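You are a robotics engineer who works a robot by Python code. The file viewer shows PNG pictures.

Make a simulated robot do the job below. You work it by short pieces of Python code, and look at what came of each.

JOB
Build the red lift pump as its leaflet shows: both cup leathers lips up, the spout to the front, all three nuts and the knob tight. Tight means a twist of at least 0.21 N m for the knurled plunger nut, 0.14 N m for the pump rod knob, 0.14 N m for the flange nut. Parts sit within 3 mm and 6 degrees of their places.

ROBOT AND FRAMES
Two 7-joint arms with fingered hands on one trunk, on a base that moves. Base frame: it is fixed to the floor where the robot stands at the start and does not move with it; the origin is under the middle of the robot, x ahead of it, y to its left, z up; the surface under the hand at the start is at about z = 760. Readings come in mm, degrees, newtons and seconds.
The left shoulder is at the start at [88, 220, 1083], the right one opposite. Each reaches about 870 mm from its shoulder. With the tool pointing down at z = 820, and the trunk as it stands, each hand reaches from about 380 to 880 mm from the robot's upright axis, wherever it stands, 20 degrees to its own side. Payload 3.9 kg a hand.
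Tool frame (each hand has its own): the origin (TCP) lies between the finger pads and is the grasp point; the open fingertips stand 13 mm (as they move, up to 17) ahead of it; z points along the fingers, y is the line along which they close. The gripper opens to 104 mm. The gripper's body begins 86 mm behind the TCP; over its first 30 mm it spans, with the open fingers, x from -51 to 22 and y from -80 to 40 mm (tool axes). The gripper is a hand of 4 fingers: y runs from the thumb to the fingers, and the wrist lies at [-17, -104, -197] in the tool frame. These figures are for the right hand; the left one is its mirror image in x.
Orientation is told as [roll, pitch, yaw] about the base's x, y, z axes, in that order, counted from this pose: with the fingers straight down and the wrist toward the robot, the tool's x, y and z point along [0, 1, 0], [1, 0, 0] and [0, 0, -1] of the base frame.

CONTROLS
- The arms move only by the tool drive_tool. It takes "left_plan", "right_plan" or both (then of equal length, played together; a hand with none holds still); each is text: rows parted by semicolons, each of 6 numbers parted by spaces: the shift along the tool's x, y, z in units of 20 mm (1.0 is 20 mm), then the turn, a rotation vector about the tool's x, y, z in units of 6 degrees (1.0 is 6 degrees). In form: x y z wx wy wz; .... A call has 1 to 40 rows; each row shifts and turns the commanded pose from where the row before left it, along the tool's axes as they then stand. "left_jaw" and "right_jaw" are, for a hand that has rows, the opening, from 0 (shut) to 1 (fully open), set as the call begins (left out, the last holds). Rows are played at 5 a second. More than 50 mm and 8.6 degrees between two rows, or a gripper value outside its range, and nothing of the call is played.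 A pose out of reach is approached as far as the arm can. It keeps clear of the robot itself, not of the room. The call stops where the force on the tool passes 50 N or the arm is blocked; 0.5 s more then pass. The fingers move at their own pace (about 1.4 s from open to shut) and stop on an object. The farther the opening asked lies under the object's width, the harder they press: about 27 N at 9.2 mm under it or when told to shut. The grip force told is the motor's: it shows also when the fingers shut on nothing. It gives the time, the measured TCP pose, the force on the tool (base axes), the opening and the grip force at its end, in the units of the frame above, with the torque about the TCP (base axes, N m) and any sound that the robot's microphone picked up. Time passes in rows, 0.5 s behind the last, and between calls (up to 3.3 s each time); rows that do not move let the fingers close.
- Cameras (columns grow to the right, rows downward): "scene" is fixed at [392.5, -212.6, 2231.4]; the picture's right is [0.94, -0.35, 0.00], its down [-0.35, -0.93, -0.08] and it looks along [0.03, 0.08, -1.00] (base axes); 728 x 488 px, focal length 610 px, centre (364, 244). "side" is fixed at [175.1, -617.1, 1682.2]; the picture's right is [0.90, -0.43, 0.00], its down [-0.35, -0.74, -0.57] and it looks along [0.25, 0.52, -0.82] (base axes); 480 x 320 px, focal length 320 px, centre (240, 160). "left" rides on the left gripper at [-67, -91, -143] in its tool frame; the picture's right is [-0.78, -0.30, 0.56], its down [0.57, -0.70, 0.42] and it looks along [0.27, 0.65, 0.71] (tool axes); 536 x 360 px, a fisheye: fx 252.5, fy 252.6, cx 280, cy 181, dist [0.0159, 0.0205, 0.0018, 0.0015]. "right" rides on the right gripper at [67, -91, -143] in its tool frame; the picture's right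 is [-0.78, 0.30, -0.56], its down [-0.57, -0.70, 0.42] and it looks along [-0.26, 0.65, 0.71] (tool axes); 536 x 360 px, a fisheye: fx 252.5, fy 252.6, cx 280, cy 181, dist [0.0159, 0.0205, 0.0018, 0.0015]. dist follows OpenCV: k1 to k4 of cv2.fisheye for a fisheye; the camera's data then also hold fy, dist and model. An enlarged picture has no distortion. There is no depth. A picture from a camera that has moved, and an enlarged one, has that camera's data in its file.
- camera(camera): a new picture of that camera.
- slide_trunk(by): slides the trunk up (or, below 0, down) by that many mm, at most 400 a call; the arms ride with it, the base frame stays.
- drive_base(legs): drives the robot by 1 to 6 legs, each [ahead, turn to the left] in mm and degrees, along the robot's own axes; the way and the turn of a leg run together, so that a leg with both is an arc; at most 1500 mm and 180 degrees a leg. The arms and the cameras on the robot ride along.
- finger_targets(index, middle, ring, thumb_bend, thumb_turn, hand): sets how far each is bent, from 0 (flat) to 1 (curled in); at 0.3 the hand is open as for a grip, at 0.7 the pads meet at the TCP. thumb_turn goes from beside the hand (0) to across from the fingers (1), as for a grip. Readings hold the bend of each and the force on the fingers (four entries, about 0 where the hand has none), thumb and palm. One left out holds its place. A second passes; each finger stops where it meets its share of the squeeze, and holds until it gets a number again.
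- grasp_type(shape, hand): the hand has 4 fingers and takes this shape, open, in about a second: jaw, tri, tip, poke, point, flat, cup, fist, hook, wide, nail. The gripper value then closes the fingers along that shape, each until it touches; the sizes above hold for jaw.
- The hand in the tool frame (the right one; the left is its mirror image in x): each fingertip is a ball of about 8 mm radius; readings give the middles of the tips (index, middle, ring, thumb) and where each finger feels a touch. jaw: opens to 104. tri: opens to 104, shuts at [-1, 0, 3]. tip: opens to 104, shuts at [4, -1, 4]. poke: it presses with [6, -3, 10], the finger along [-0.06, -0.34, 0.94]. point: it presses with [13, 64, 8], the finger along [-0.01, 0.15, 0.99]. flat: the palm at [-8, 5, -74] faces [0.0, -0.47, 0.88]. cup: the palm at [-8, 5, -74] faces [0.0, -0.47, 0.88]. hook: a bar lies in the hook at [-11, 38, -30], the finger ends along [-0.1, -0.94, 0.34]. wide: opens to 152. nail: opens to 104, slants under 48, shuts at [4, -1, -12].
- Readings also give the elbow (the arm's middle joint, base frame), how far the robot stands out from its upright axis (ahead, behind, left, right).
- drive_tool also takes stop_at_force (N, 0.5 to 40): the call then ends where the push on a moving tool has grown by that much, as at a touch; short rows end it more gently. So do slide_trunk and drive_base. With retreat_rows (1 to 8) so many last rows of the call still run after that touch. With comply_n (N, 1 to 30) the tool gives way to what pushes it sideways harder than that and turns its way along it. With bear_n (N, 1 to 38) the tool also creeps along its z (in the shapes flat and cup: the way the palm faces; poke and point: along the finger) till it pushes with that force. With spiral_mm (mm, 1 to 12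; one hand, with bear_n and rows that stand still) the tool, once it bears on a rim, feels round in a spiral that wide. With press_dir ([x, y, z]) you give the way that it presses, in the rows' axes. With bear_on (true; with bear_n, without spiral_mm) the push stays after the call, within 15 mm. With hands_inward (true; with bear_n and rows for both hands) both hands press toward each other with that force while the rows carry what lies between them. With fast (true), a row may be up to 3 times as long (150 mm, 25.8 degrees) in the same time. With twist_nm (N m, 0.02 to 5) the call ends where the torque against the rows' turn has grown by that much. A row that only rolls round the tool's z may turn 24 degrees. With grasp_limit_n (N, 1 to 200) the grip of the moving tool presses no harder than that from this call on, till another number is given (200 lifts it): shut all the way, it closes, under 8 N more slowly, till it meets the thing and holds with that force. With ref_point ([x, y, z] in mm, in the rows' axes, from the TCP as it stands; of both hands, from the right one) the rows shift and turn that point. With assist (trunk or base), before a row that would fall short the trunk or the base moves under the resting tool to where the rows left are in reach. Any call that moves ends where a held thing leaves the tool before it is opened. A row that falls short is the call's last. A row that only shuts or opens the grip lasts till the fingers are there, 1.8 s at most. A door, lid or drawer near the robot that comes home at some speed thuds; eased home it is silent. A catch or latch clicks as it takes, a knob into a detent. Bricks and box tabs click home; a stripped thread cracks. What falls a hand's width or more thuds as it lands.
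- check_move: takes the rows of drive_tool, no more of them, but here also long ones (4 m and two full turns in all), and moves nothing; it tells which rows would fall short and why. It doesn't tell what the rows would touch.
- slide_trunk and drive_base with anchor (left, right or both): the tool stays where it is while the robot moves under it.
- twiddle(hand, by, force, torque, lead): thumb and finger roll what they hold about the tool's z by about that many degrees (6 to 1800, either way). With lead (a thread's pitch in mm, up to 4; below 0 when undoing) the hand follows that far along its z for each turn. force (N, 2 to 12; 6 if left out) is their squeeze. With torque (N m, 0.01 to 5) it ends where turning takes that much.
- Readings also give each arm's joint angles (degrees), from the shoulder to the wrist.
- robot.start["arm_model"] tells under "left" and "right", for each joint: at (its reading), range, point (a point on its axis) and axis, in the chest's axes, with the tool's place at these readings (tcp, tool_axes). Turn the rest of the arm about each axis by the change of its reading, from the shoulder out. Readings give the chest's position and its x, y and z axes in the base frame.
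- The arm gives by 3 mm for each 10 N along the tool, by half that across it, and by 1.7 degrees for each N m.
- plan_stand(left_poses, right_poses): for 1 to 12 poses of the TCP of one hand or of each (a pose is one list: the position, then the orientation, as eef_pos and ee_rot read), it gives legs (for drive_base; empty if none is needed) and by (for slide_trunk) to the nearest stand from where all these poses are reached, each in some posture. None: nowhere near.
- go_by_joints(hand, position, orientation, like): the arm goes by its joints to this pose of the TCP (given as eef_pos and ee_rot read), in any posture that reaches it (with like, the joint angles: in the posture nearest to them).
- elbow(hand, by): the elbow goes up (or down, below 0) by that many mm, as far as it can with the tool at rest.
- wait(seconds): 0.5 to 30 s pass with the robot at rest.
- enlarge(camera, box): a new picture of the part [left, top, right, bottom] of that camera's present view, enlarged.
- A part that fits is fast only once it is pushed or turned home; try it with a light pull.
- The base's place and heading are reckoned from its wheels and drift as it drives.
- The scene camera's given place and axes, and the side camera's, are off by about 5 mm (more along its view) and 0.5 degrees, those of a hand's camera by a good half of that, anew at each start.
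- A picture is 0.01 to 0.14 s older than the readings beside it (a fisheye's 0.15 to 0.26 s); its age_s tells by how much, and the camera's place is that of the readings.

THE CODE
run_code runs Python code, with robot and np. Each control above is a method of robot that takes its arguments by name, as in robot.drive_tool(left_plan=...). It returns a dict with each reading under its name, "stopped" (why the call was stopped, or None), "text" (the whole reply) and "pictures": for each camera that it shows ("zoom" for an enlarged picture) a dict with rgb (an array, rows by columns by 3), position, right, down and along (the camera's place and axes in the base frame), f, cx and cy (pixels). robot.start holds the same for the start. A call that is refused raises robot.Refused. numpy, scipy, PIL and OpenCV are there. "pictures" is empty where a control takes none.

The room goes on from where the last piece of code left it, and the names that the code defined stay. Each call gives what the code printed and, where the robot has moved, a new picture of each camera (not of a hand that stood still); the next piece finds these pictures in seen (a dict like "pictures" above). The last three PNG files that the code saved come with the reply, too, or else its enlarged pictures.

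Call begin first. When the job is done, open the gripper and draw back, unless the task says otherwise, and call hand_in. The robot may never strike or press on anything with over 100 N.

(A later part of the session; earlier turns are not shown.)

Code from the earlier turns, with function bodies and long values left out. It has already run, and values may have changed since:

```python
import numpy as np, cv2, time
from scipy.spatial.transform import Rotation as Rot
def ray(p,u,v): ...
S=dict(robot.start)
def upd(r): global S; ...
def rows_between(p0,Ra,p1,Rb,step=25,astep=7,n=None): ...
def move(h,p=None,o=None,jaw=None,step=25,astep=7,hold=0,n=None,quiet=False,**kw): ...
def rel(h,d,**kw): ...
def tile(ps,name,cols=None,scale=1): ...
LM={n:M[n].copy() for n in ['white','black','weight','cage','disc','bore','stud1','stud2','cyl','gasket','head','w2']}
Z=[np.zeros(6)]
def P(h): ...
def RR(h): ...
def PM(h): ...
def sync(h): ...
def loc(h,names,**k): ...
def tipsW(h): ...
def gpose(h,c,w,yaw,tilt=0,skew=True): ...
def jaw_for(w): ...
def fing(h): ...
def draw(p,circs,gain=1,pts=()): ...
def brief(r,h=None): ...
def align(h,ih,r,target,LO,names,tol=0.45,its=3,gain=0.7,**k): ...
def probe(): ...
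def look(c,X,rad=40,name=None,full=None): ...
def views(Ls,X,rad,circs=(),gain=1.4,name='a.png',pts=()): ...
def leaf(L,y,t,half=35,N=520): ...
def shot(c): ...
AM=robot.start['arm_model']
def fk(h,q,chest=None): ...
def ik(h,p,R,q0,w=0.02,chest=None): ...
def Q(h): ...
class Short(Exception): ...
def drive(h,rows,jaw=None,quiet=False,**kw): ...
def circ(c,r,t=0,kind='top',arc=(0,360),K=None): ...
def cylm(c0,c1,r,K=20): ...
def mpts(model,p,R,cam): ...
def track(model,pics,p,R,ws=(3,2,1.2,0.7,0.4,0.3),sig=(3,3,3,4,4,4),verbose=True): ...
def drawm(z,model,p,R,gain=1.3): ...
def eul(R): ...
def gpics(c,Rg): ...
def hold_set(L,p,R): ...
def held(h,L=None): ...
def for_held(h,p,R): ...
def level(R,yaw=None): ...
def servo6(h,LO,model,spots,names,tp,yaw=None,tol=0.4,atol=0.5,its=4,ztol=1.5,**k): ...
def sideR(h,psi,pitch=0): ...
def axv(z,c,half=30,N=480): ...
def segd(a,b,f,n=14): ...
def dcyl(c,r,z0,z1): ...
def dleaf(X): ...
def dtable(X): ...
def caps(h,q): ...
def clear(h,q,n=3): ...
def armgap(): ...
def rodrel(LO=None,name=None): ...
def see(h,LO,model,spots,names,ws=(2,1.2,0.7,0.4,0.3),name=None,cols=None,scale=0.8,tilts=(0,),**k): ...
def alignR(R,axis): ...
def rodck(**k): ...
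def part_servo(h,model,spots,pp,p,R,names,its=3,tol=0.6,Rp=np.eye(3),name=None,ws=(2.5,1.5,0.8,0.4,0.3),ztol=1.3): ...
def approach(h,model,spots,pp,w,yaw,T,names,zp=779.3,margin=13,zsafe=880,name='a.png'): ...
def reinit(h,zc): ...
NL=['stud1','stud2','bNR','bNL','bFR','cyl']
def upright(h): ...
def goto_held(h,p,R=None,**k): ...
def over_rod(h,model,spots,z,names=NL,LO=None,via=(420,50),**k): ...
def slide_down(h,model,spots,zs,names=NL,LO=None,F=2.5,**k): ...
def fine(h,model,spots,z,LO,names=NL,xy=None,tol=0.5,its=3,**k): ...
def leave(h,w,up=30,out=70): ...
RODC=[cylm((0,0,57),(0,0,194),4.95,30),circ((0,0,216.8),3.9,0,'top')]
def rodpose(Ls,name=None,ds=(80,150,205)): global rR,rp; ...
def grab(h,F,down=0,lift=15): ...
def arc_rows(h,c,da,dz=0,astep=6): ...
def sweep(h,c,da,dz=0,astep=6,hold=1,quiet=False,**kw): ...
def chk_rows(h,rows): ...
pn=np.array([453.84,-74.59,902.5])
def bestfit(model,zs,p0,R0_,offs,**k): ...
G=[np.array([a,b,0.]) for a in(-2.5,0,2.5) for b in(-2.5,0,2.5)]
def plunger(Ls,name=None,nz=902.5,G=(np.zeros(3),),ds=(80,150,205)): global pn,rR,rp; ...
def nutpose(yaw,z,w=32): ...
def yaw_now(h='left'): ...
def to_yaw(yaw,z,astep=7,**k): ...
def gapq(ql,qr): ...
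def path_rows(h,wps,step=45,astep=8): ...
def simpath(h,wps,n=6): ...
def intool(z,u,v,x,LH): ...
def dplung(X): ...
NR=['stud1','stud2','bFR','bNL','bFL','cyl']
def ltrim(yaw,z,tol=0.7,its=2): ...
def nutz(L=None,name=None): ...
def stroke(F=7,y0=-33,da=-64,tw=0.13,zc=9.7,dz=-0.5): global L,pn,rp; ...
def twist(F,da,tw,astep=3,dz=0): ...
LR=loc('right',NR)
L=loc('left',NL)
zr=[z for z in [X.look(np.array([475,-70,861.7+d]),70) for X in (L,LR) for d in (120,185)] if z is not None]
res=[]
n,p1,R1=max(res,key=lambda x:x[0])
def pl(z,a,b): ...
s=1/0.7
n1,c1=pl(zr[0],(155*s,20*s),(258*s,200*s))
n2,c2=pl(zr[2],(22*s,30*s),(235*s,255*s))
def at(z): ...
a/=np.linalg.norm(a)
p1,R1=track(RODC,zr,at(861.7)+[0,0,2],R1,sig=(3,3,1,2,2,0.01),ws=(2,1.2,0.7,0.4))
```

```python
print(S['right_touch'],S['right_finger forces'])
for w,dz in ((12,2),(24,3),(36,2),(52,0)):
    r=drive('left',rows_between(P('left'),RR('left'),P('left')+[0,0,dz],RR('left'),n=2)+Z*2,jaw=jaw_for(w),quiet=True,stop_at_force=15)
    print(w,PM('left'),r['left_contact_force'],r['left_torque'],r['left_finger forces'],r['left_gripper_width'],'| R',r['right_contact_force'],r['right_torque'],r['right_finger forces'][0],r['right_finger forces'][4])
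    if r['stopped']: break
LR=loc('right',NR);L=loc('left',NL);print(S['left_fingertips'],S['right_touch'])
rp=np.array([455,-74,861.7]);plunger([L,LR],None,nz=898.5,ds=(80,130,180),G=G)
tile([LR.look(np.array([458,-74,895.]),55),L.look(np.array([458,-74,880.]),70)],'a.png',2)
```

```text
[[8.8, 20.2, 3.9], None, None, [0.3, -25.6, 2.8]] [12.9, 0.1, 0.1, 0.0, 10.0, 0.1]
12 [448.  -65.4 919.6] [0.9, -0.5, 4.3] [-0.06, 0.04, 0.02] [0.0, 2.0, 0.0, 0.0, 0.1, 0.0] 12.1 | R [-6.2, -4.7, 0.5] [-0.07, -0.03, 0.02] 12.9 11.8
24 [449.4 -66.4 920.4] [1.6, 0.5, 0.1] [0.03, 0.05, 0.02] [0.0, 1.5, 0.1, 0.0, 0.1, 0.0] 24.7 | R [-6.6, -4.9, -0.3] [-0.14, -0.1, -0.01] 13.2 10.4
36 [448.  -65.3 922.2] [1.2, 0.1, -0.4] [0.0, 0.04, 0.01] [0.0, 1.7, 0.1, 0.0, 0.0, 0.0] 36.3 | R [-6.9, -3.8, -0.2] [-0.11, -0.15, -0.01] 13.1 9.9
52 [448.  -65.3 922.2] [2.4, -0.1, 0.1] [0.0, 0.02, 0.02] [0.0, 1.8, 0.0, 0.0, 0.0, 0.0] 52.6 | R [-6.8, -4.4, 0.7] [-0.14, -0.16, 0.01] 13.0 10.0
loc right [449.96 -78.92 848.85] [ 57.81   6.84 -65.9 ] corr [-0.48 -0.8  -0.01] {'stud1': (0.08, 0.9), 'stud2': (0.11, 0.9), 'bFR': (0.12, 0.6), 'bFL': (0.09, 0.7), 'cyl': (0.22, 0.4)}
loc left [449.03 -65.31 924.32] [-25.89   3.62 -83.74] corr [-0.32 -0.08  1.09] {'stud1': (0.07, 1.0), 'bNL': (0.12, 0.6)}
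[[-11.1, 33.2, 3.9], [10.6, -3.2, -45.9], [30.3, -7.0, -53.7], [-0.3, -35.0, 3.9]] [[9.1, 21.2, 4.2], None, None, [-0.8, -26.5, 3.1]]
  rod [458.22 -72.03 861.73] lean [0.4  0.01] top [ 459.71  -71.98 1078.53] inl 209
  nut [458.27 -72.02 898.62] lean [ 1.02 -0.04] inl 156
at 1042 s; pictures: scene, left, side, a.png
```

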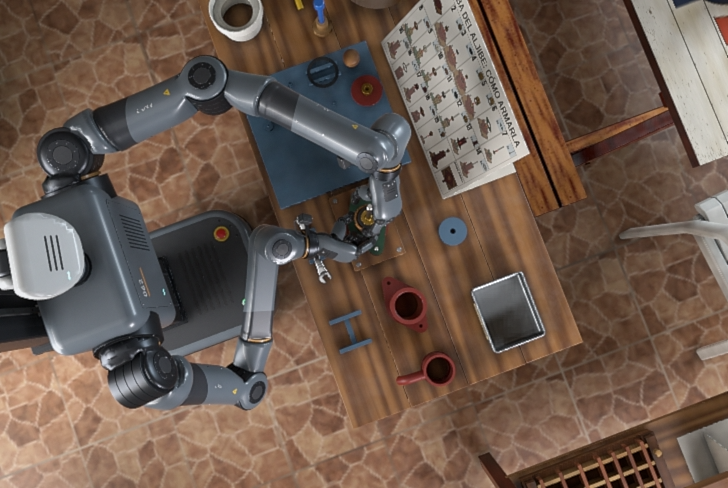

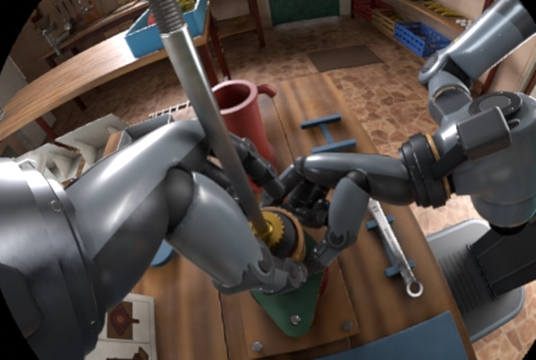

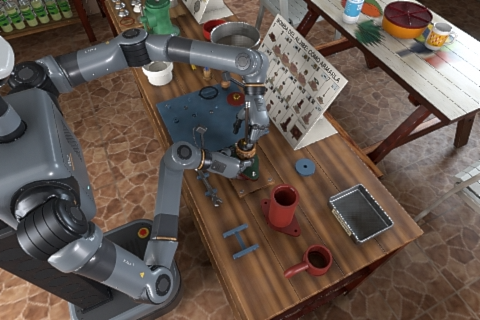

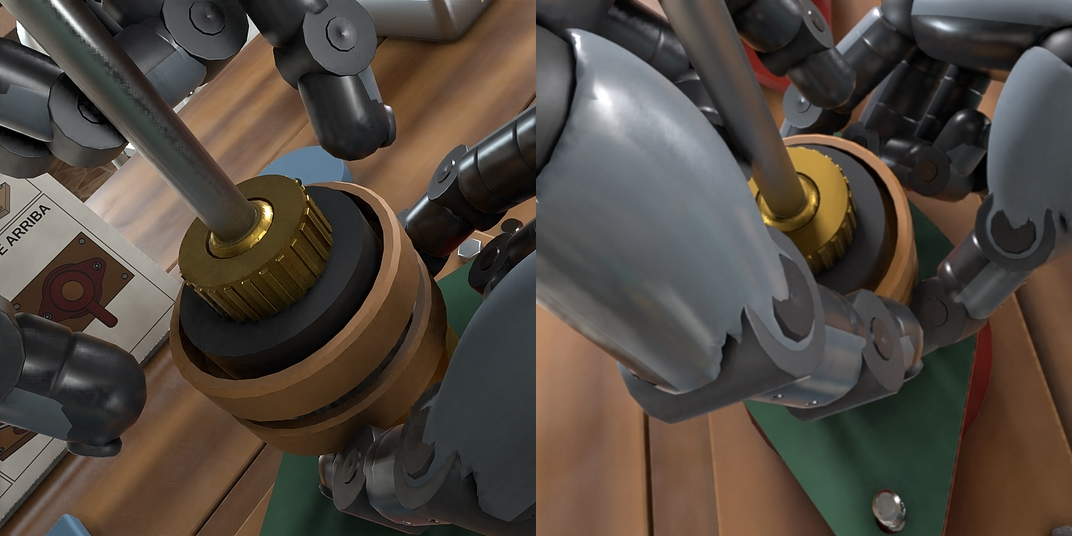

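```python
r=move('left',nutpose(-92,925)[0]+[6,0,0],nutpose(-92,925)[1],step=2,hold=2,stop_at_force=5);fing('left');brief(r,'right')
r=drive('right',Z*2,jaw=jaw_for(60),stop_at_force=12)
LR=loc('right',NR);L=loc('left',NL);plunger([L,LR],None,nz=898.5,ds=(80,130,180),G=G)
tile([LR.look(np.array([455,-74,850.]),55),L.look(np.array([455,-74,840.]),60)],'a.png',2)
for T in (45,55,65):
    q=Q('left');o=[]
    for y in (-90,-75,-60,-45,-30,-15,0,15):
        p,R=gpose('left',[455,-74,907],32,y,T);q,e=ik('left',p,R,q);o.append((y,round(e),gapq(q,Q('right'))[0],clear('left',q,1)[0][::2]))
    print(T,o)
```

```text
L pos [469.2 -72.6 923.7] rot [-26.    3.7 -81.3] F [-0.17 -0.1   0.09] T [ 0.   -0.03  0.  ] w 52.4 gf 0.0 t 1045.6
  extra {'stops so far': '1, the hardest at 61 N'}
  tips [[-11.1, 33.2, 3.9], [11.2, -2.6, -45.1], [-0.3, -35.0, 3.9]] ff [0.0, 0.0, 0.0, 0.0, 0.0, 0.0] {'left_touch': [None, [3.2, 6.8, -27.8], None, None]}
R pos [454.2 -77.9 849.6] rot [ 57.8   6.9 -66. ] F [-3.5  -3.63  0.87] T [-0.08 -0.07 -0.01] w 36.3 gf 10.9 t 1045.6
   touch [[9.2, 20.7, 4.1], None, None, [1.4, -26.3, 2.5]] ff [12.7, 0.0, 0.1, 0.0, 11.3]
  extra {'stops so far': '1, the hardest at 61 N'}
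R pos [454.9 -76.5 850.4] rot [ 57.8   6.9 -66. ] F [-1.19 -0.68 -0.17] T [0.03 0.   0.03] w 62.4 gf 0.2 t 1047.7
  extra {'stops so far': '1, the hardest at 61 N'}
loc right [451.53 -77.47 849.32] [ 57.78   6.91 -65.92] corr [-2.15 -0.53 -0.62] {'stud1': (0.06, 0.9), 'bFR': (0.2, 0.7), 'bFL': (0.11, 0.6), 'cyl': (0.16, 0.4)}
loc left [469.79 -72.24 922.07] [-25.94   3.64 -81.29] corr [ 1.13  0.38 -0.77] {'stud1': (0.03, 1.0), 'bNL': (0.08, 0.5), 'bFR': (0.07, 0.5)}
  rod [457.47 -71.81 861.7 ] lean [-0.1  -0.04] top [ 457.08  -71.98 1078.5 ] inl 206
  nut [457.41 -71.9  898.35] lean [ 0.43 -0.41] inl 211
45 [(-90, 7, 97, (34, 'rod')), (-75, 13, 91, (49, 'rod')), (-60, 41, 97, (67, 'rod')), (-45, 69, 99, (70, 'pump')), (-30, 97, 99, (73, 'pump')), (-15, 125, 94, (78, 'rod')), (0, 149, 83, (68, 'rod')), (15, 164, 59, (10, 'rod'))]
55 [(-90, 23, 93, (30, 'rod')), (-75, 1, 103, (47, 'rod')), (-60, 29, 101, (57, 'pump')), (-45, 60, 105, (57, 'pump')), (-30, 91, 107, (60, 'pump')), (-15, 122, 106, (65, 'pump')), (0, 152, 99, (73, 'leaflet')), (15, 177, 76, (62, 'rod'))]
65 [(-90, 37, 88, (27, 'rod')), (-75, 7, 106, (47, 'rod')), (-60, 18, 106, (44, 'pump')), (-45, 51, 110, (43, 'pump')), (-30, 84, 112, (45, 'pump')), (-15, 117, 113, (51, 'pump')), (0, 151, 112, (59, 'pump')), (15, 184, 106, (54, 'leaflet'))]
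at 1048 s; pictures: scene, right, left, side, a.png
```

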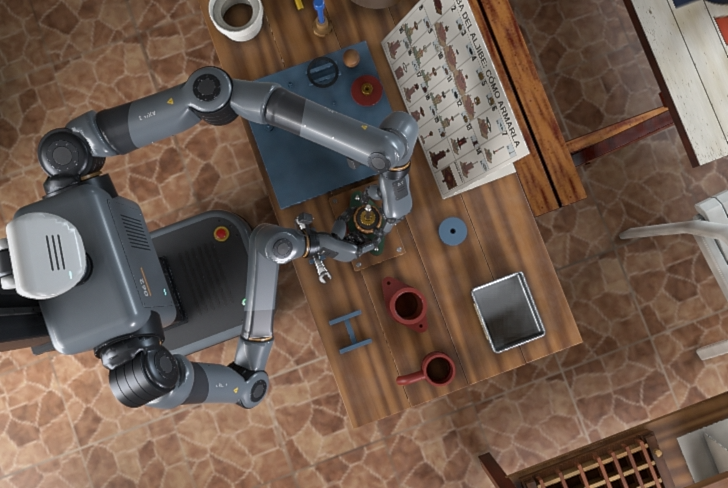

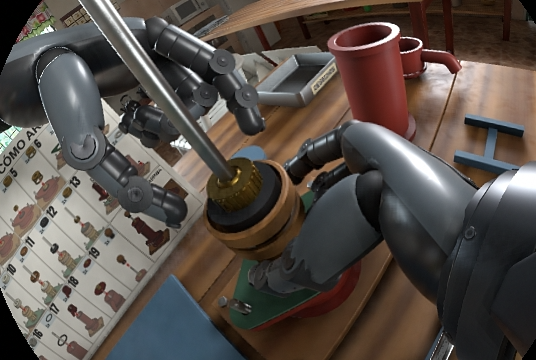

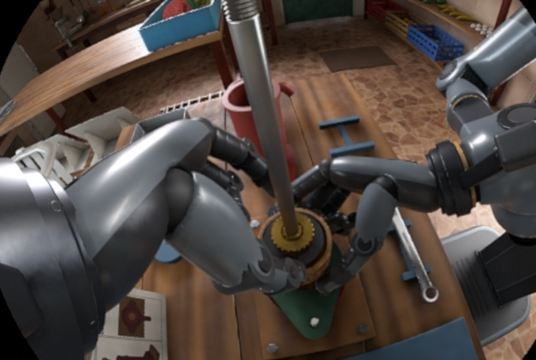

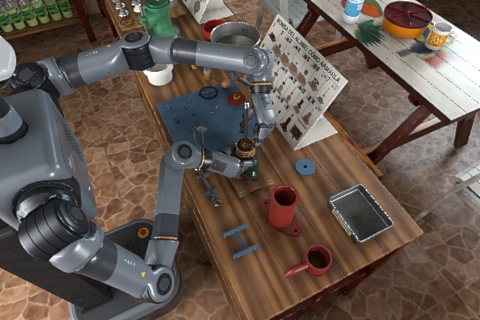

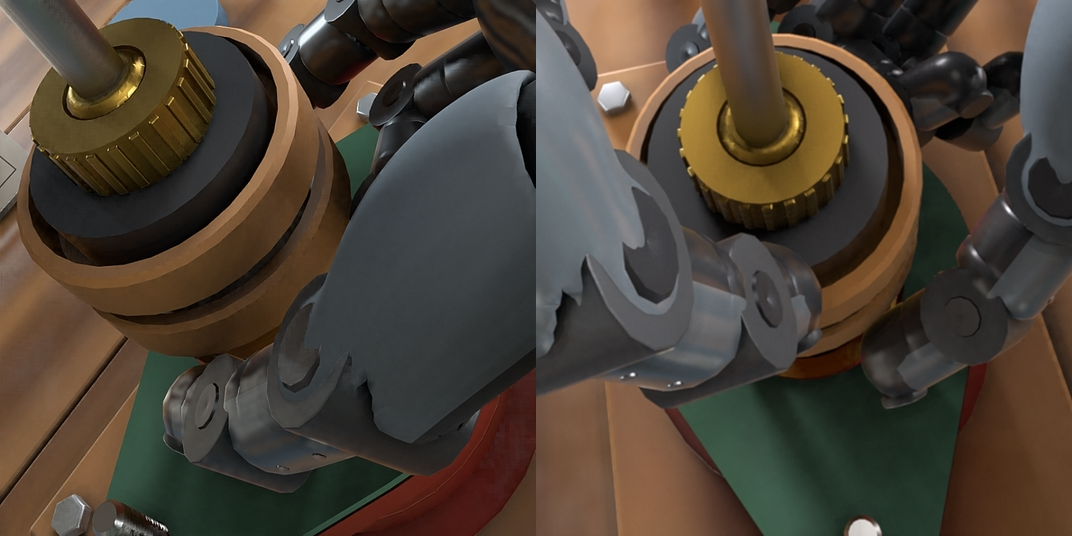

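```python
print(Q('left'),np.array(AM['left']['range']).tolist())
seeds=[Q('left'),np.array([15.4,63.7,-33.7,128.8,36.6,-57.6,81.1]),np.array([30,40,-30,100,0,-50,90.]),np.array([40,20,0,80,30,-60,20.]),np.array([20,20,-20,100,-30,-60,100.])]
def ikbest(h,p,R,seeds):
    o=[ik(h,p,R,s) for s in seeds];o=[(e+0.0*np.abs(q).sum(),q) for q,e in o];good=[q for e,q in o if e<1]
    return (good,min(e for e,q in o))
for T in (40,50,60):
    for y in (-75,-60,-45,-30,-15,0,15):
        p,R=gpose('left',[455,-74,907],32,y,T);g,e=ikbest('left',p,R,seeds)
        if g:
            q=g[0];print(T,y,len(g),q.round(),gapq(q,Q('right')),clear('left',q,2))
        else: print(T,y,'no',round(e))
```

```text
[ 90.1  24.5 -68.7  51.8 127.5 -79.9 -28.8] [[-66.0, 170.0], [-23.0, 147.0], [-147.0, 147.0], [2.0, 144.0], [-164.0, 164.0], [-115.0, 115.0], [-172.0, 172.0]]
40 -75 5 [ 86.  30. -71.  59. 133. -72. -11.] (102, 'cam', 'cam') [(34, 'palm', 'rod'), (55, 'cam', 'rod')]
40 -60 5 [ 87.  41. -77.  77. 132. -53.   5.] (85, 'cam', 'cam') [(34, 'palm', 'rod'), (55, 'cam', 'rod')]
40 -45 5 [ 97.  49. -94.  92. 133. -33.  22.] (67, 'cam', 'cam') [(34, 'palm', 'rod'), (55, 'cam', 'rod')]
40 -30 5 [ 60.  45. -55. 105.  73. -52.  63.] (49, 'neck', 'cam') [(34, 'palm', 'rod'), (55, 'cam', 'rod')]
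40 -15 5 [ 44.  31. -40. 111.  45. -69.  76.] (22, 'neck', 'cam') [(34, 'palm', 'rod'), (55, 'cam', 'rod')]
40 0 5 [ 38.  22. -39. 114.  25. -79.  88.] (-5, 'neck', 'cam') [(34, 'palm', 'rod'), (55, 'cam', 'rod')]
40 15 5 [ 39.  19. -44. 114.  12. -87. 104.] (-34, 'neck', 'cam') [(34, 'palm', 'rod'), (55, 'cam', 'rod')]
50 -75 5 [ 84.  22. -66.  43. 136. -82. -13.] (108, 'palm', 'palm') [(43, 'palm', 'rod'), (69, 'cam', 'rod')]
50 -60 5 [ 83.  38. -73.  69. 138. -60.   2.] (105, 'cam', 'cam') [(43, 'palm', 'rod'), (69, 'cam', 'rod')]
50 -45 5 [ 89.  48. -85.  86. 140. -39.  16.] (85, 'cam', 'cam') [(43, 'palm', 'rod'), (69, 'cam', 'rod')]
50 -30 5 [ 109.   49. -111.   96.  162.  -16.   16.] (63, 'neck', 'cam') [(43, 'palm', 'rod'), (69, 'cam', 'rod')]
50 -15 5 [ 37.  28. -34. 111.  48. -65.  73.] (36, 'neck', 'cam') [(43, 'palm', 'rod'), (69, 'cam', 'rod')]
50 0 5 [ 29.  14. -32. 114.  22. -74.  82.] (8, 'neck', 'cam') [(43, 'palm', 'rod'), (69, 'cam', 'rod')]
50 15 5 [ 27.  10. -37. 115.   3. -79.  97.] (-22, 'neck', 'cam') [(43, 'palm', 'rod'), (69, 'cam', 'rod')]
60 -75 no 1
60 -60 5 [ 79.  33. -69.  59. 143. -67.   1.] (113, 'palm', 'palm') [(50, 'palm', 'rod'), (54, 'palm', 'pump')]
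60 -45 5 [ 82.  46. -78.  80. 146. -44.  11.] (102, 'neck', 'cam') [(50, 'palm', 'rod'), (54, 'palm', 'pump')]
60 -30 5 [ 96.  53. -98.  94. 160. -20.  15.] (77, 'neck', 'cam') [(50, 'palm', 'rod'), (54, 'palm', 'pump')]
60 -15 5 [ 32.  25. -30. 110.  53. -59.  70.] (50, 'neck', 'cam') [(50, 'palm', 'rod'), (54, 'palm', 'pump')]
60 0 5 [ 132.   33. -137.  114.  162.   29.   61.] (22, 'neck', 'cam') [(50, 'palm', 'rod'), (54, 'palm', 'pump')]
60 15 4 [ 28.  24. -44. 118.   8. -65. 114.] (-6, 'neck', 'cam') [(50, 'palm', 'rod'), (54, 'palm', 'pump')]
at 1048 s; pictures: none, as the robot has not moved
```

```python
def rgrip(z=852.3,F=11,centre=True):
    global LR,L
    pg,Rg=gpose('right',[rp[0],rp[1],z],48,-60,58)
    for i in range(4):
        LR=loc('right',NR,verbose=False);e=pg-LR.p;m=np.linalg.norm(e);print('  rgrip err',e,LR.n)
        if m<0.8 or i==3: break
        move('right',LR.p+e*max(0.5,(m-0.4)/m),Rg,step=1.5,hold=2,stop_at_force=2,quiet=True)
    r=drive('right',Z*3,jaw=0.0,grasp_limit_n=6,quiet=True)
    r=drive('right',Z*5,jaw=0.0,grasp_limit_n=F)
    if centre:
        e=np.r_[np.array([455.06,-74])-rp[:2],0]
        if np.linalg.norm(e)>1: r=rel('right',e*1.15,step=0.7,hold=3,stop_at_force=6)
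    LR=loc('right',NR,verbose=False);L=loc('left',NL,verbose=False);plunger([L,LR],'a.png',nz=pn[2],ds=(80,130,180),G=[np.zeros(3),e]);print(tipsW('right')[[0,3]].mean(0))
rgrip()
print(S['left_elbow'])
TL=58
wps=[gpose('left',[470,-60,935],32,-70,35),gpose('left',[455,-50,935],32,-40,48),gpose('left',[455,-60,925],32,-14,58),gpose('left',[455,-74,907],32,-14,58)]+[gpose('left',[455,-74,907],32,y,58) for y in(-30,-45,-60)]
print(chk_rows('left',path_rows('left',wps)));simpath('left',wps)
```

```text
rgrip err [0.82 2.77 0.75] ['stud1', 'bFR', 'bFL', 'cyl']
  rgrip err [-0.8  -0.36 -0.43] ['stud1', 'stud2', 'bFR', 'bFL']
  rgrip err [-0.79 -0.35 -0.44] ['stud1', 'stud2', 'bFR', 'bFL']
  rgrip err [-0.03  0.09  0.3 ] ['stud1', 'bFR', 'bFL']
R pos [455.1 -74.  850.1] rot [ 57.4   7.3 -65.9] F [ 0.95 -0.75  0.14] T [0.01 0.02 0.01] w 41.7 gf 11.0 t 1055.6
   touch [[8.3, 21.7, 2.5], None, None, [0.2, -25.4, 1.8]] ff [11.6, 0.1, 0.1, 0.0, 9.9]
  extra {'stops so far': '1, the hardest at 61 N'}
R pos [453.  -75.  849.4] rot [ 57.6   7.2 -65.9] F [2.3  0.54 0.38] T [ 0.02 -0.01  0.03] w 41.7 gf 10.8 t 1057.6
   touch [[7.8, 20.9, 3.3], None, None, [0.5, -25.6, 2.4]] ff [11.0, 0.0, 0.0, 0.0, 10.7]
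  extra {'stops so far': '1, the hardest at 61 N'}
  rod [454.88 -72.43 861.7 ] lean [-0.07 -0.09] top [ 454.61  -72.79 1078.5 ] inl 188
  nut [454.67 -72.39 898.32] lean [0.46 0.36] inl 187
[454.64 -71.33 850.67]
[259.6, 223.5, 1110.1]
every row is in reach
left fingertips at the last pose, as now bent (base frame): [[473.0, -102.0, 908.0], [494.0, -43.0, 922.0], [505.0, -28.0, 912.0], [436.0, -45.0, 911.0]]
    [475.52 -57.72 935.33] [ 88.  37. -72.  67. 130. -66.  -6.] err 0.0 (30, 'palm', 'rod') (117, 'cam', 'cam')
    [458.59 -45.32 933.98] [ 88.  56. -82.  96. 129. -36.  28.] err 0.0 (49, 'palm', 'rod') (93, 'neck', 'cam')
    [456.11 -54.48 922.97] [ 119.   52. -124.  112.  140.    8.   55.] err 0.0 (61, 'palm', 'rod') (54, 'neck', 'cam')
    [456.11 -68.48 904.97] [ 118.   47. -125.  110.  141.   11.   55.] err 0.0 (49, 'palm', 'rod') (44, 'neck', 'cam')
    [457.59 -69.   904.97] [ 87.  55. -88.  99. 132. -21.  36.] err 0.0 (48, 'palm', 'rod') (73, 'neck', 'cam')
    [458.8  -69.84 904.97] [ 79.  46. -74.  82. 138. -44.  16.] err 0.0 (48, 'palm', 'rod') (98, 'cam', 'cam')
    [459.74 -70.97 904.97] [ 79.  34. -68.  62. 140. -66.   2.] err 0.0 (48, 'palm', 'rod') (112, 'palm', 'palm')
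at 1058 s; pictures: scene, right, side, a.png
```

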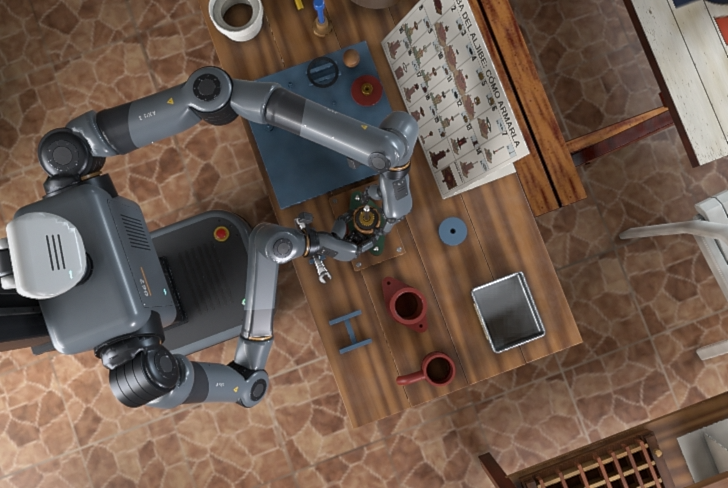

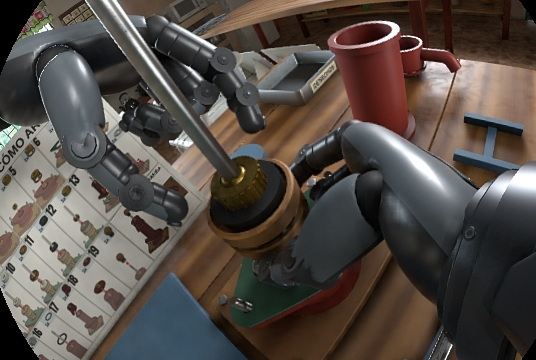

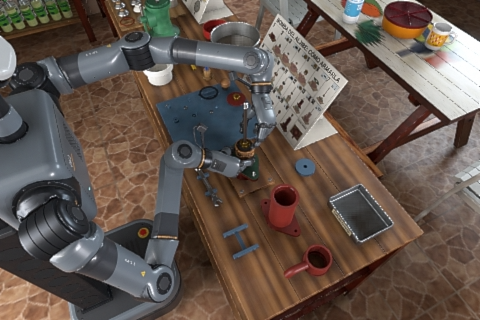

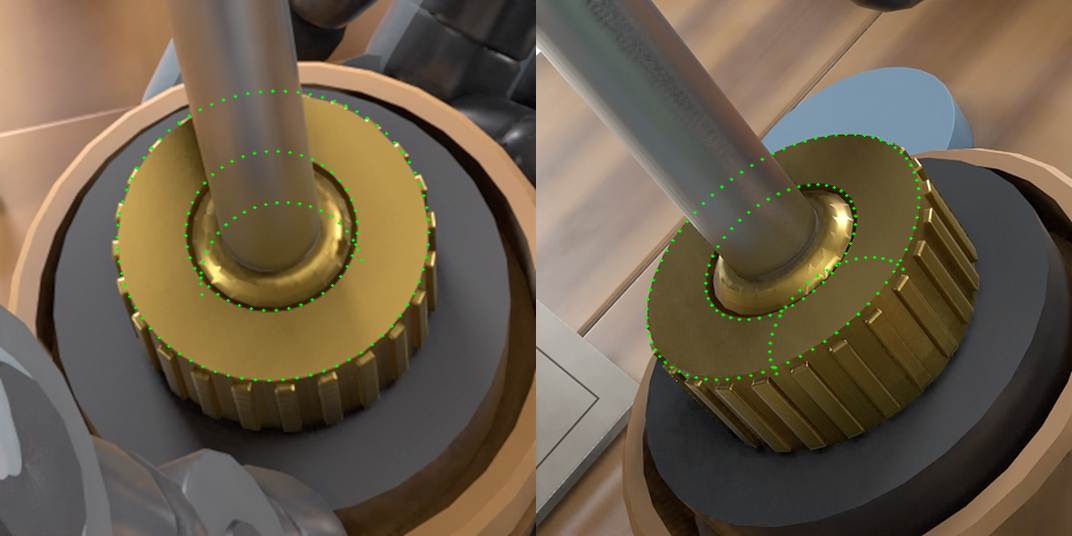

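```python
move('left',*gpose('left',[505,-68,935],32,-85,28),step=6,stop_at_force=4,quiet=True)
move('left',*gpose('left',[505,-20,945],32,-50,40),step=8,astep=5,stop_at_force=4,quiet=True,hold=1)
print(Q('left'),S['left_elbow'])
r=upd(robot.elbow(hand='left',by=-200));sync('left');print(Q('left'),S['left_elbow'],clear('left',Q('left')))
bk=lambda y:np.array([np.cos(np.radians(y+90)),np.sin(np.radians(y+90)),0])
c=np.r_[rp[:2],0]
move('left',*gpose('left',c+bk(-15)*55+[0,0,925],32,-15,58),step=8,astep=5,stop_at_force=4,hold=2)
print(Q('left'),S['left_elbow'],clear('left',Q('left')),armgap())
L=loc('left',NL+['bFL'])
wps=[gpose('left',c+[0,0,907],32,y,58) for y in(-15,-30,-45,-60)]
print(chk_rows('left',path_rows('left',wps)));simpath('left',wps)
tile([LR.look(P('left'),60)],'a.png')
```

```text
[ 91.2  47.3 -80.8  73.4 136.5 -53.4   6.8] [233.5, 326.7, 1141.7]
[ 57.    8.5  -4.3  74.3  60.4 -97.1  14.4] [218.0, 216.6, 944.4] [(108, 'palm', 'rod'), (110, 'cam', 'rod'), (125, 'upper', 'table')]
L pos [470.2 -14.8 922.5] rot [-57.5   8.9  -7.6] F [-0.19  0.3  -0.11] T [ 0.01  0.06 -0.01] w 52.4 gf 0.0 t 1067.8
  extra {'stops so far': '1, the hardest at 61 N'}
[ 29.3  13.7 -13.3 109.2  50.5 -76.2  56.4] [124.3, 267.2, 845.1] [(93, 'palm', 'pump'), (98, 'fore', 'table'), (103, 'palm', 'rod')] [(98, 'neck', 'cam'), (106, 'palm', 'cam')]
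loc left [470.95 -13.94 922.18] [-57.5    8.98  -7.56] corr [ 1.69  0.62 -0.19] {'bNL': (0.07, 0.5)}
every row is in reach
left fingertips at the last pose, as now bent (base frame): [[472.0, -103.0, 907.0], [493.0, -43.0, 921.0], [503.0, -28.0, 911.0], [435.0, -45.0, 910.0]]
    [456.03 -67.01 904.97] [ 28.  10. -20. 109.  43. -72.  60.] err 0.0 (50, 'palm', 'rod') (49, 'neck', 'cam')
    [457.41 -67.51 904.97] [ 35.  11. -16.  99.  61. -77.  44.] err 0.0 (50, 'palm', 'rod') (76, 'neck', 'cam')
    [458.61 -68.35 904.97] [ 44.  11. -14.  84.  74. -85.  29.] err 0.0 (49, 'palm', 'rod') (100, 'cam', 'cam')
    [459.56 -69.48 904.97] [ 56.  10. -13.  65.  83. -93.  14.] err 0.0 (49, 'palm', 'rod') (114, 'palm', 'palm')
at 1068 s; pictures: scene, left, side, a.png
```

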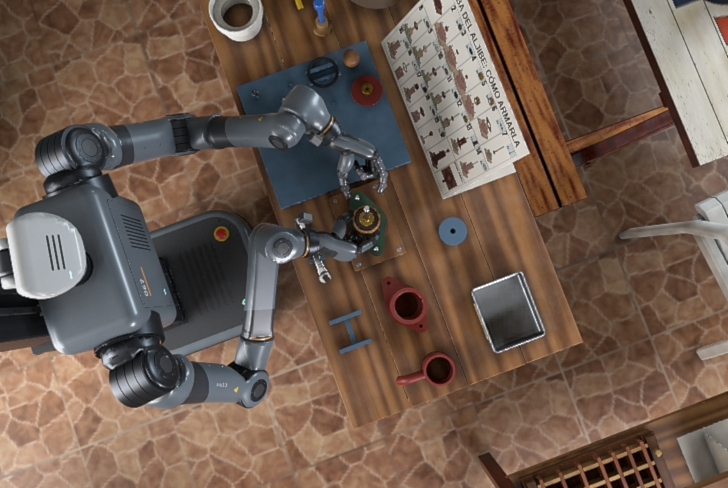

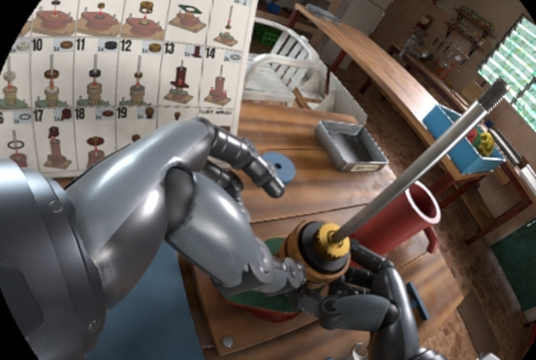

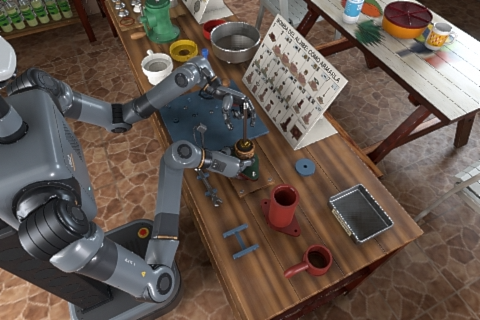

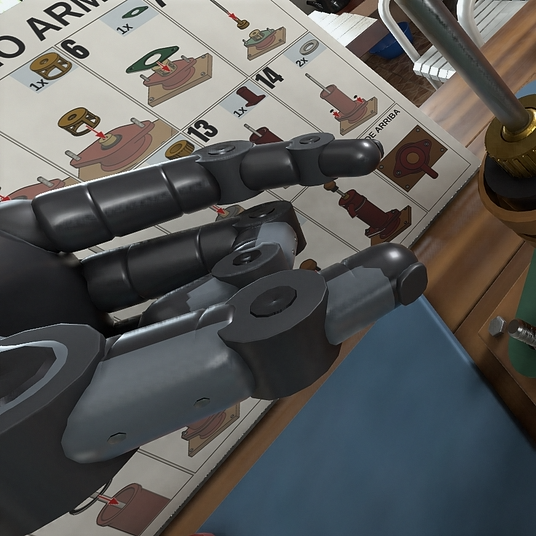

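```python
def setnutLM():
    LM['nut']=np.r_[pn[:2],pn[2]+12,15.5];LM['nuth']=np.r_[pn[:2],pn[2]+12,8.55]
setnutLM();NL2=['nut','nuth','stud1','stud2','bNL','bFL','bFR','bNR','cyl']
def nutpose(yaw,z,w=32): return gpose('left',[rp[0],rp[1],z],w,yaw,TL)
rp=np.r_[pn[:2],861.7]
p,R=nutpose(-15,910)
move('left',p+bk(-15)*18+[0,0,4],R,step=5,hold=2,stop_at_force=2.5,jaw=jaw_for(48));L=loc('left',NL2);print(p+bk(-15)*18+[0,0,4]-L.p)
move('left',p,R,step=3,hold=2,stop_at_force=2);L=loc('left',NL2);print(p-L.p);fing('left');print(tipsW('left')[[0,3]])
T=tipsW('left')
ims=[]
for X in (LR,L):
    z=X.look(pn+[0,0,6],42);im=draw(z,[(np.r_[pn[:2],897.5],23.9),(pn+[0,0,12],15.5)]+[(T[i],7.5,T[i]-z['position']) for i in(0,3)],1.5);ims.append(im)
tile(ims,'a.png',scale=1.3)
```

```text
L pos [461.2 -51.3 912.3] rot [-57.5   8.9  -7.7] F [-0.04 -0.58 -0.13] T [0.02 0.02 0.02] w 48.2 gf 0.1 t 1070.5
  extra {'stops so far': '1, the hardest at 61 N'}
loc left [461.12 -49.67 910.67] [-57.58   9.15  -7.6 ] corr [ 0.35  1.2  -0.42] {'nut': (0.13, 0.7), 'nuth': (0.12, 0.8), 'stud1': (0.1, 1.0), 'cyl': (0.13, 0.6)}
[-0.58  0.17  1.3 ]
L pos [454.1 -66.8 910.5] rot [-57.5   9.   -7.1] F [ 0.14 -0.15  0.09] T [ 0.   -0.02  0.01] w 48.2 gf 0.1 t 1073.0
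  extra {'stops so far': '1, the hardest at 61 N'}
loc left [455.08 -66.52 908.96] [-57.57   8.98  -6.99] corr [ 0.74  0.65 -1.79] {'nut': (0.12, 0.7), 'nuth': (0.09, 0.8), 'stud1': (0.15, 1.0), 'bNL': (0.11, 0.6)}
[ 0.8  -0.37 -0.98]
  tips [[-10.2, 30.5, 4.2], [11.2, -2.6, -45.1], [-0.1, -33.5, 3.0]] ff [0.1, 0.1, 0.0, 0.1, 0.0, 0.0] {'left_touch': [None, [3.2, 6.8, -27.8], None, None]}
[[484.87 -79.25 910.47]
 [421.68 -65.03 912.68]]
at 1074 s; pictures: scene, left, side, a.png
```

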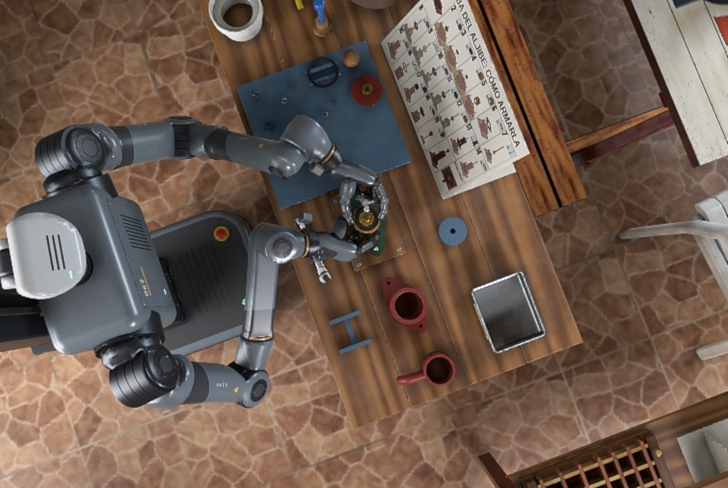

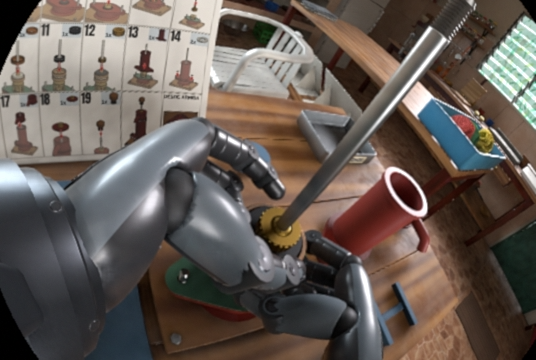

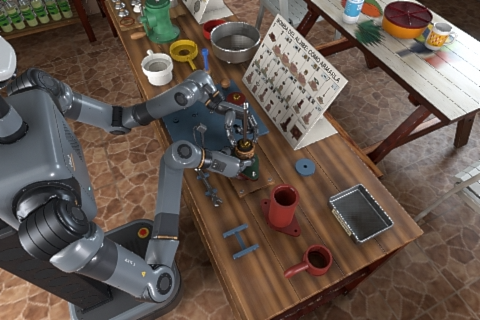

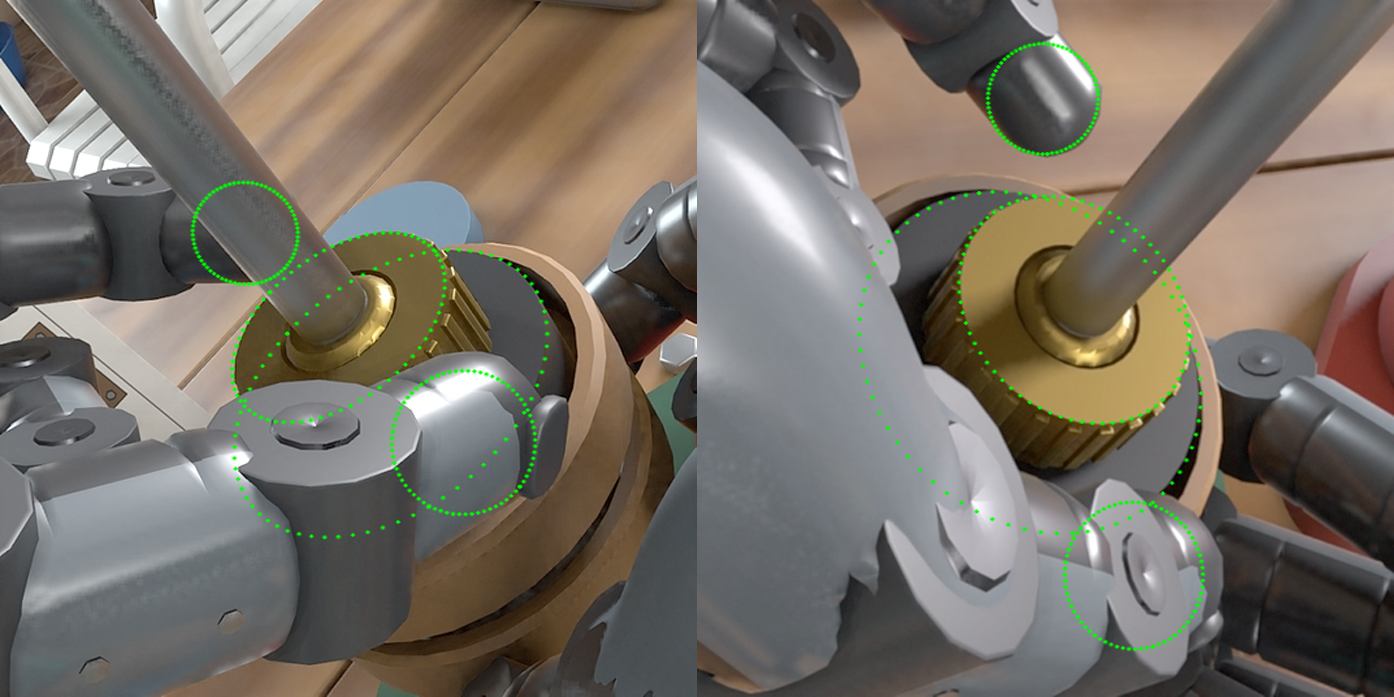

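```python
p,R=nutpose(-15,906.5)
def ltrim(yaw,z,tol=0.7,its=2):
    for i in range(its+1):
        L=loc('left',NL2,verbose=False);p,R=nutpose(yaw,z);e=p-L.p;m=np.linalg.norm(e)
        if m<tol or i==its: break
        move('left',L.p+e*max(0.5,(m-0.4)/m),R,step=1.5,hold=1,quiet=True,stop_at_force=3)
    print('  trim',e,L.n);return L
L=ltrim(-15,906.5,its=3)
r=drive('left',Z*3,jaw=0.0,grasp_limit_n=5,stop_at_force=10);fing('left');brief(r,'right');T=tipsW('left');print(T[[0,3]])
L=loc('left',NL2)
tile([X.look(pn+[0,0,6],42) for X in (LR,L)],'a.png',scale=1.2)
```

```text
trim [-0.12 -0.27  0.29] ['nut', 'nuth', 'stud1', 'bNL']
L pos [455.  -67.4 906.2] rot [-57.6   9.   -7.6] F [-0.08  0.03  0.05] T [-0.02  0.02  0.  ] w 27.2 gf 5.3 t 1078.0
   touch [[-7.0, 15.0, 3.3], None, None, [-2.1, -14.9, 3.6]] ff [4.8, 0.1, 0.0, 0.1, 4.5]
  extra {'stops so far': '1, the hardest at 61 N'}
  tips [[-9.6, 19.7, 2.9], [10.8, -2.6, -51.1], [-0.2, -22.0, 3.0]] ff [4.8, 0.1, 0.0, 0.1, 4.5, 0.1] {'left_touch': [[-7.0, 15.0, 3.3], None, None, [-2.1, -14.9, 3.6]]}
R pos [453.3 -74.7 849.4] rot [ 57.5   7.2 -65.9] F [ 1.15 -0.06  0.21] T [ 0.02 -0.02  0.  ] w 40.4 gf 11.0 t 1078.0
   touch [[7.6, 21.4, 4.8], None, None, [-0.4, -26.4, 1.9]] ff [10.6, 0.0, 0.0, 0.0, 10.5]
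  extra {'stops so far': '1, the hardest at 61 N'}
[[475.02 -77.06 908.17]
 [433.59 -66.61 906.82]]
loc left [455.98 -66.93 904.12] [-57.66   9.09  -7.42] corr [ 1.2   0.12 -1.13] {'nut': (0.09, 0.7), 'nuth': (0.08, 0.8), 'stud1': (0.09, 1.0), 'bNL': (0.09, 0.6)}
at 1079 s; pictures: scene, left, side, a.png
```

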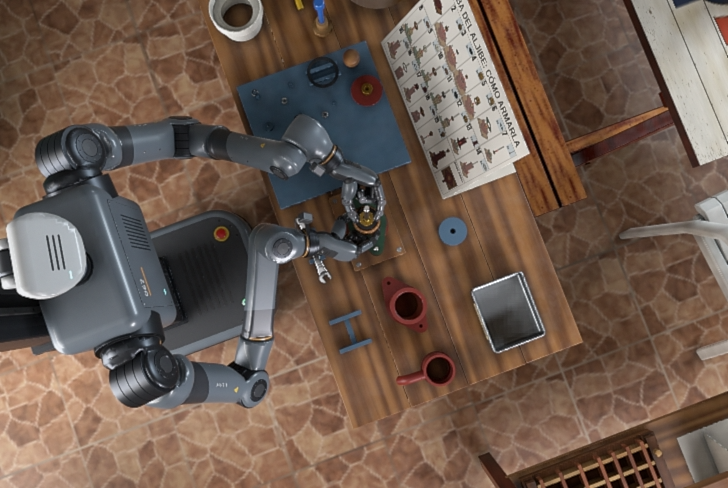

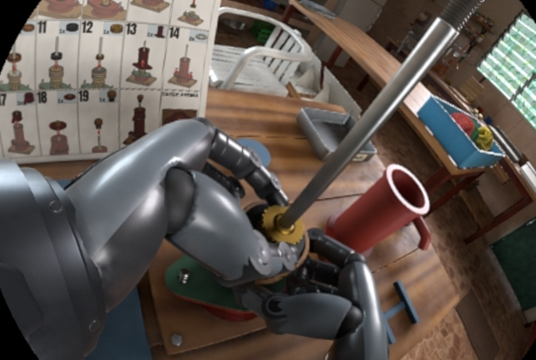

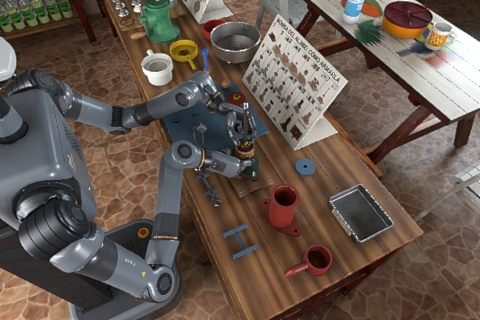

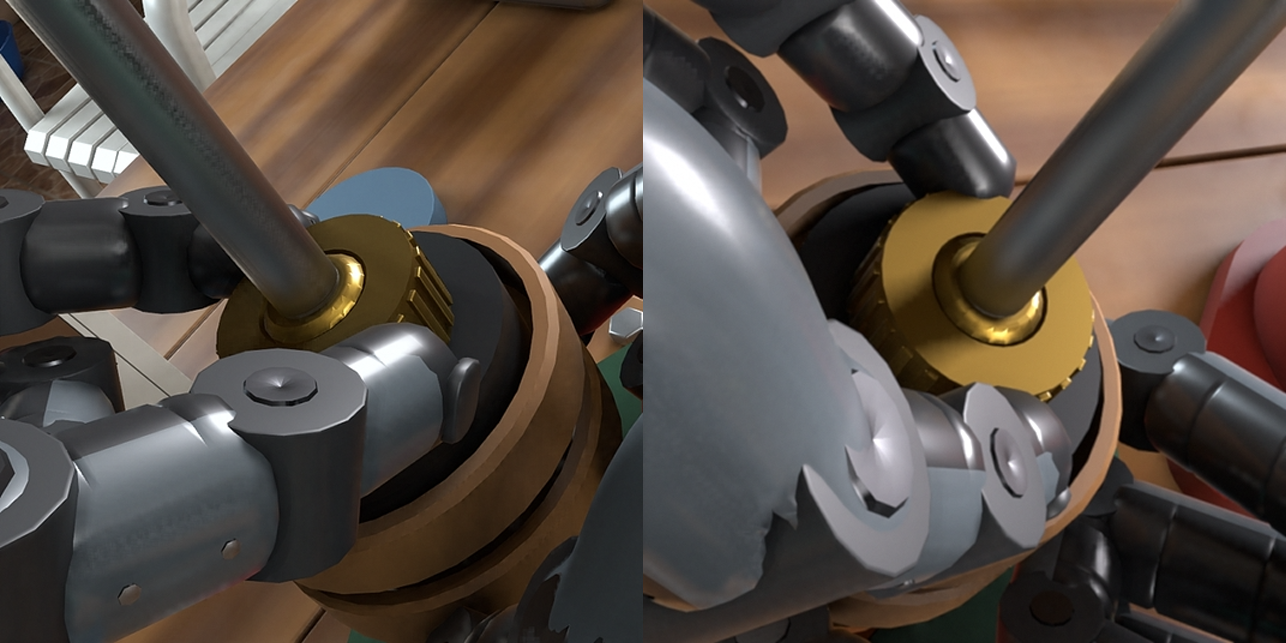

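```python
def touchW(h): 
    t=S[h+'_touch'];return [None if x is None else (P(h)+RR(h)@np.array(x)).round(1).tolist() for x in (t[0],t[3])]
def gripok(r,h='left',wmin=19): 
    f=r[h+'_finger forces'];return f[0]>2 and f[4]>2 and r[h+'_gripper_width']>wmin
def rep(r): print('  T',np.round(r['left_torque'],2),'F',np.round(r['left_contact_force'],1),'ff',r['left_finger forces'][0],r['left_finger forces'][4],'w',r['left_gripper_width'],'| R Tz',r['right_torque'][2],'F',r['right_contact_force'],r['right_finger forces'][0],'yaw %.1f'%yaw_now(),touchW('left'),r['stopped'])
def turn(da,tw,astep=3,hold=3):
    r=sweep('left',rp,da,astep=astep,hold=hold,twist_nm=tw,quiet=True);rep(r);return r
def regrip(y0=-15,z=906.3,F=5):
    global L,pn,rp
    r=drive('left',Z*1,jaw=jaw_for(46),quiet=True,stop_at_force=10)
    if r['stopped']: return r
    Lw=loc('left',[n for n in NL2 if not n.startswith('nut')],verbose=False)
    pn,n=nutz(Lw if len(Lw.n)>1 else None,'a.png');rp=np.r_[pn[:2],861.7];setnutLM();print('nut',pn,n,Lw.n)
    r=to_yaw(y0,z+0.5,astep=4,quiet=True,hold=1,stop_at_force=3)
    if r['stopped']: return r
    L=ltrim(y0,z,tol=0.8,its=3)
    r=drive('left',Z*3,jaw=0.0,grasp_limit_n=F,quiet=True,stop_at_force=10);rep(r);return r
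r=turn(-43,0.1)
for i in range(3):
    if r['stopped'] or not gripok(r) or r['left_torque'][2]>0.08: break
    r=regrip()
    if r['stopped'] or not gripok(r): break
    r=turn(-43,0.1)
```

```text
L pos [462.3 -65.  912.6] rot [-57.8   8.9 -42.7] F [3.2 3.2 3.3] T [0.1  0.07 0.01] w 0.0 gf 4.9 t 1082.4
  STOPPED: stopped in row 13 (left hand): the torque grew by the amount asked; the commanded pose is now the measured one
  extra {'stops so far': '1, the hardest at 61 N'}
  T [0.1  0.07 0.01] F [3.2 3.2 3.3] ff 0.0 0.1 w 0.0 | R Tz -0.07 F [-1.9, -2.4, 0.1] 12.4 yaw -50.2 [[470.0, -80.1, 915.1], [448.8, -57.4, 915.2]] stopped in row 13 (left hand): the torque grew by the amount asked; the commanded pose is now the measured one
at 1082 s; pictures: scene, right, left, side
```

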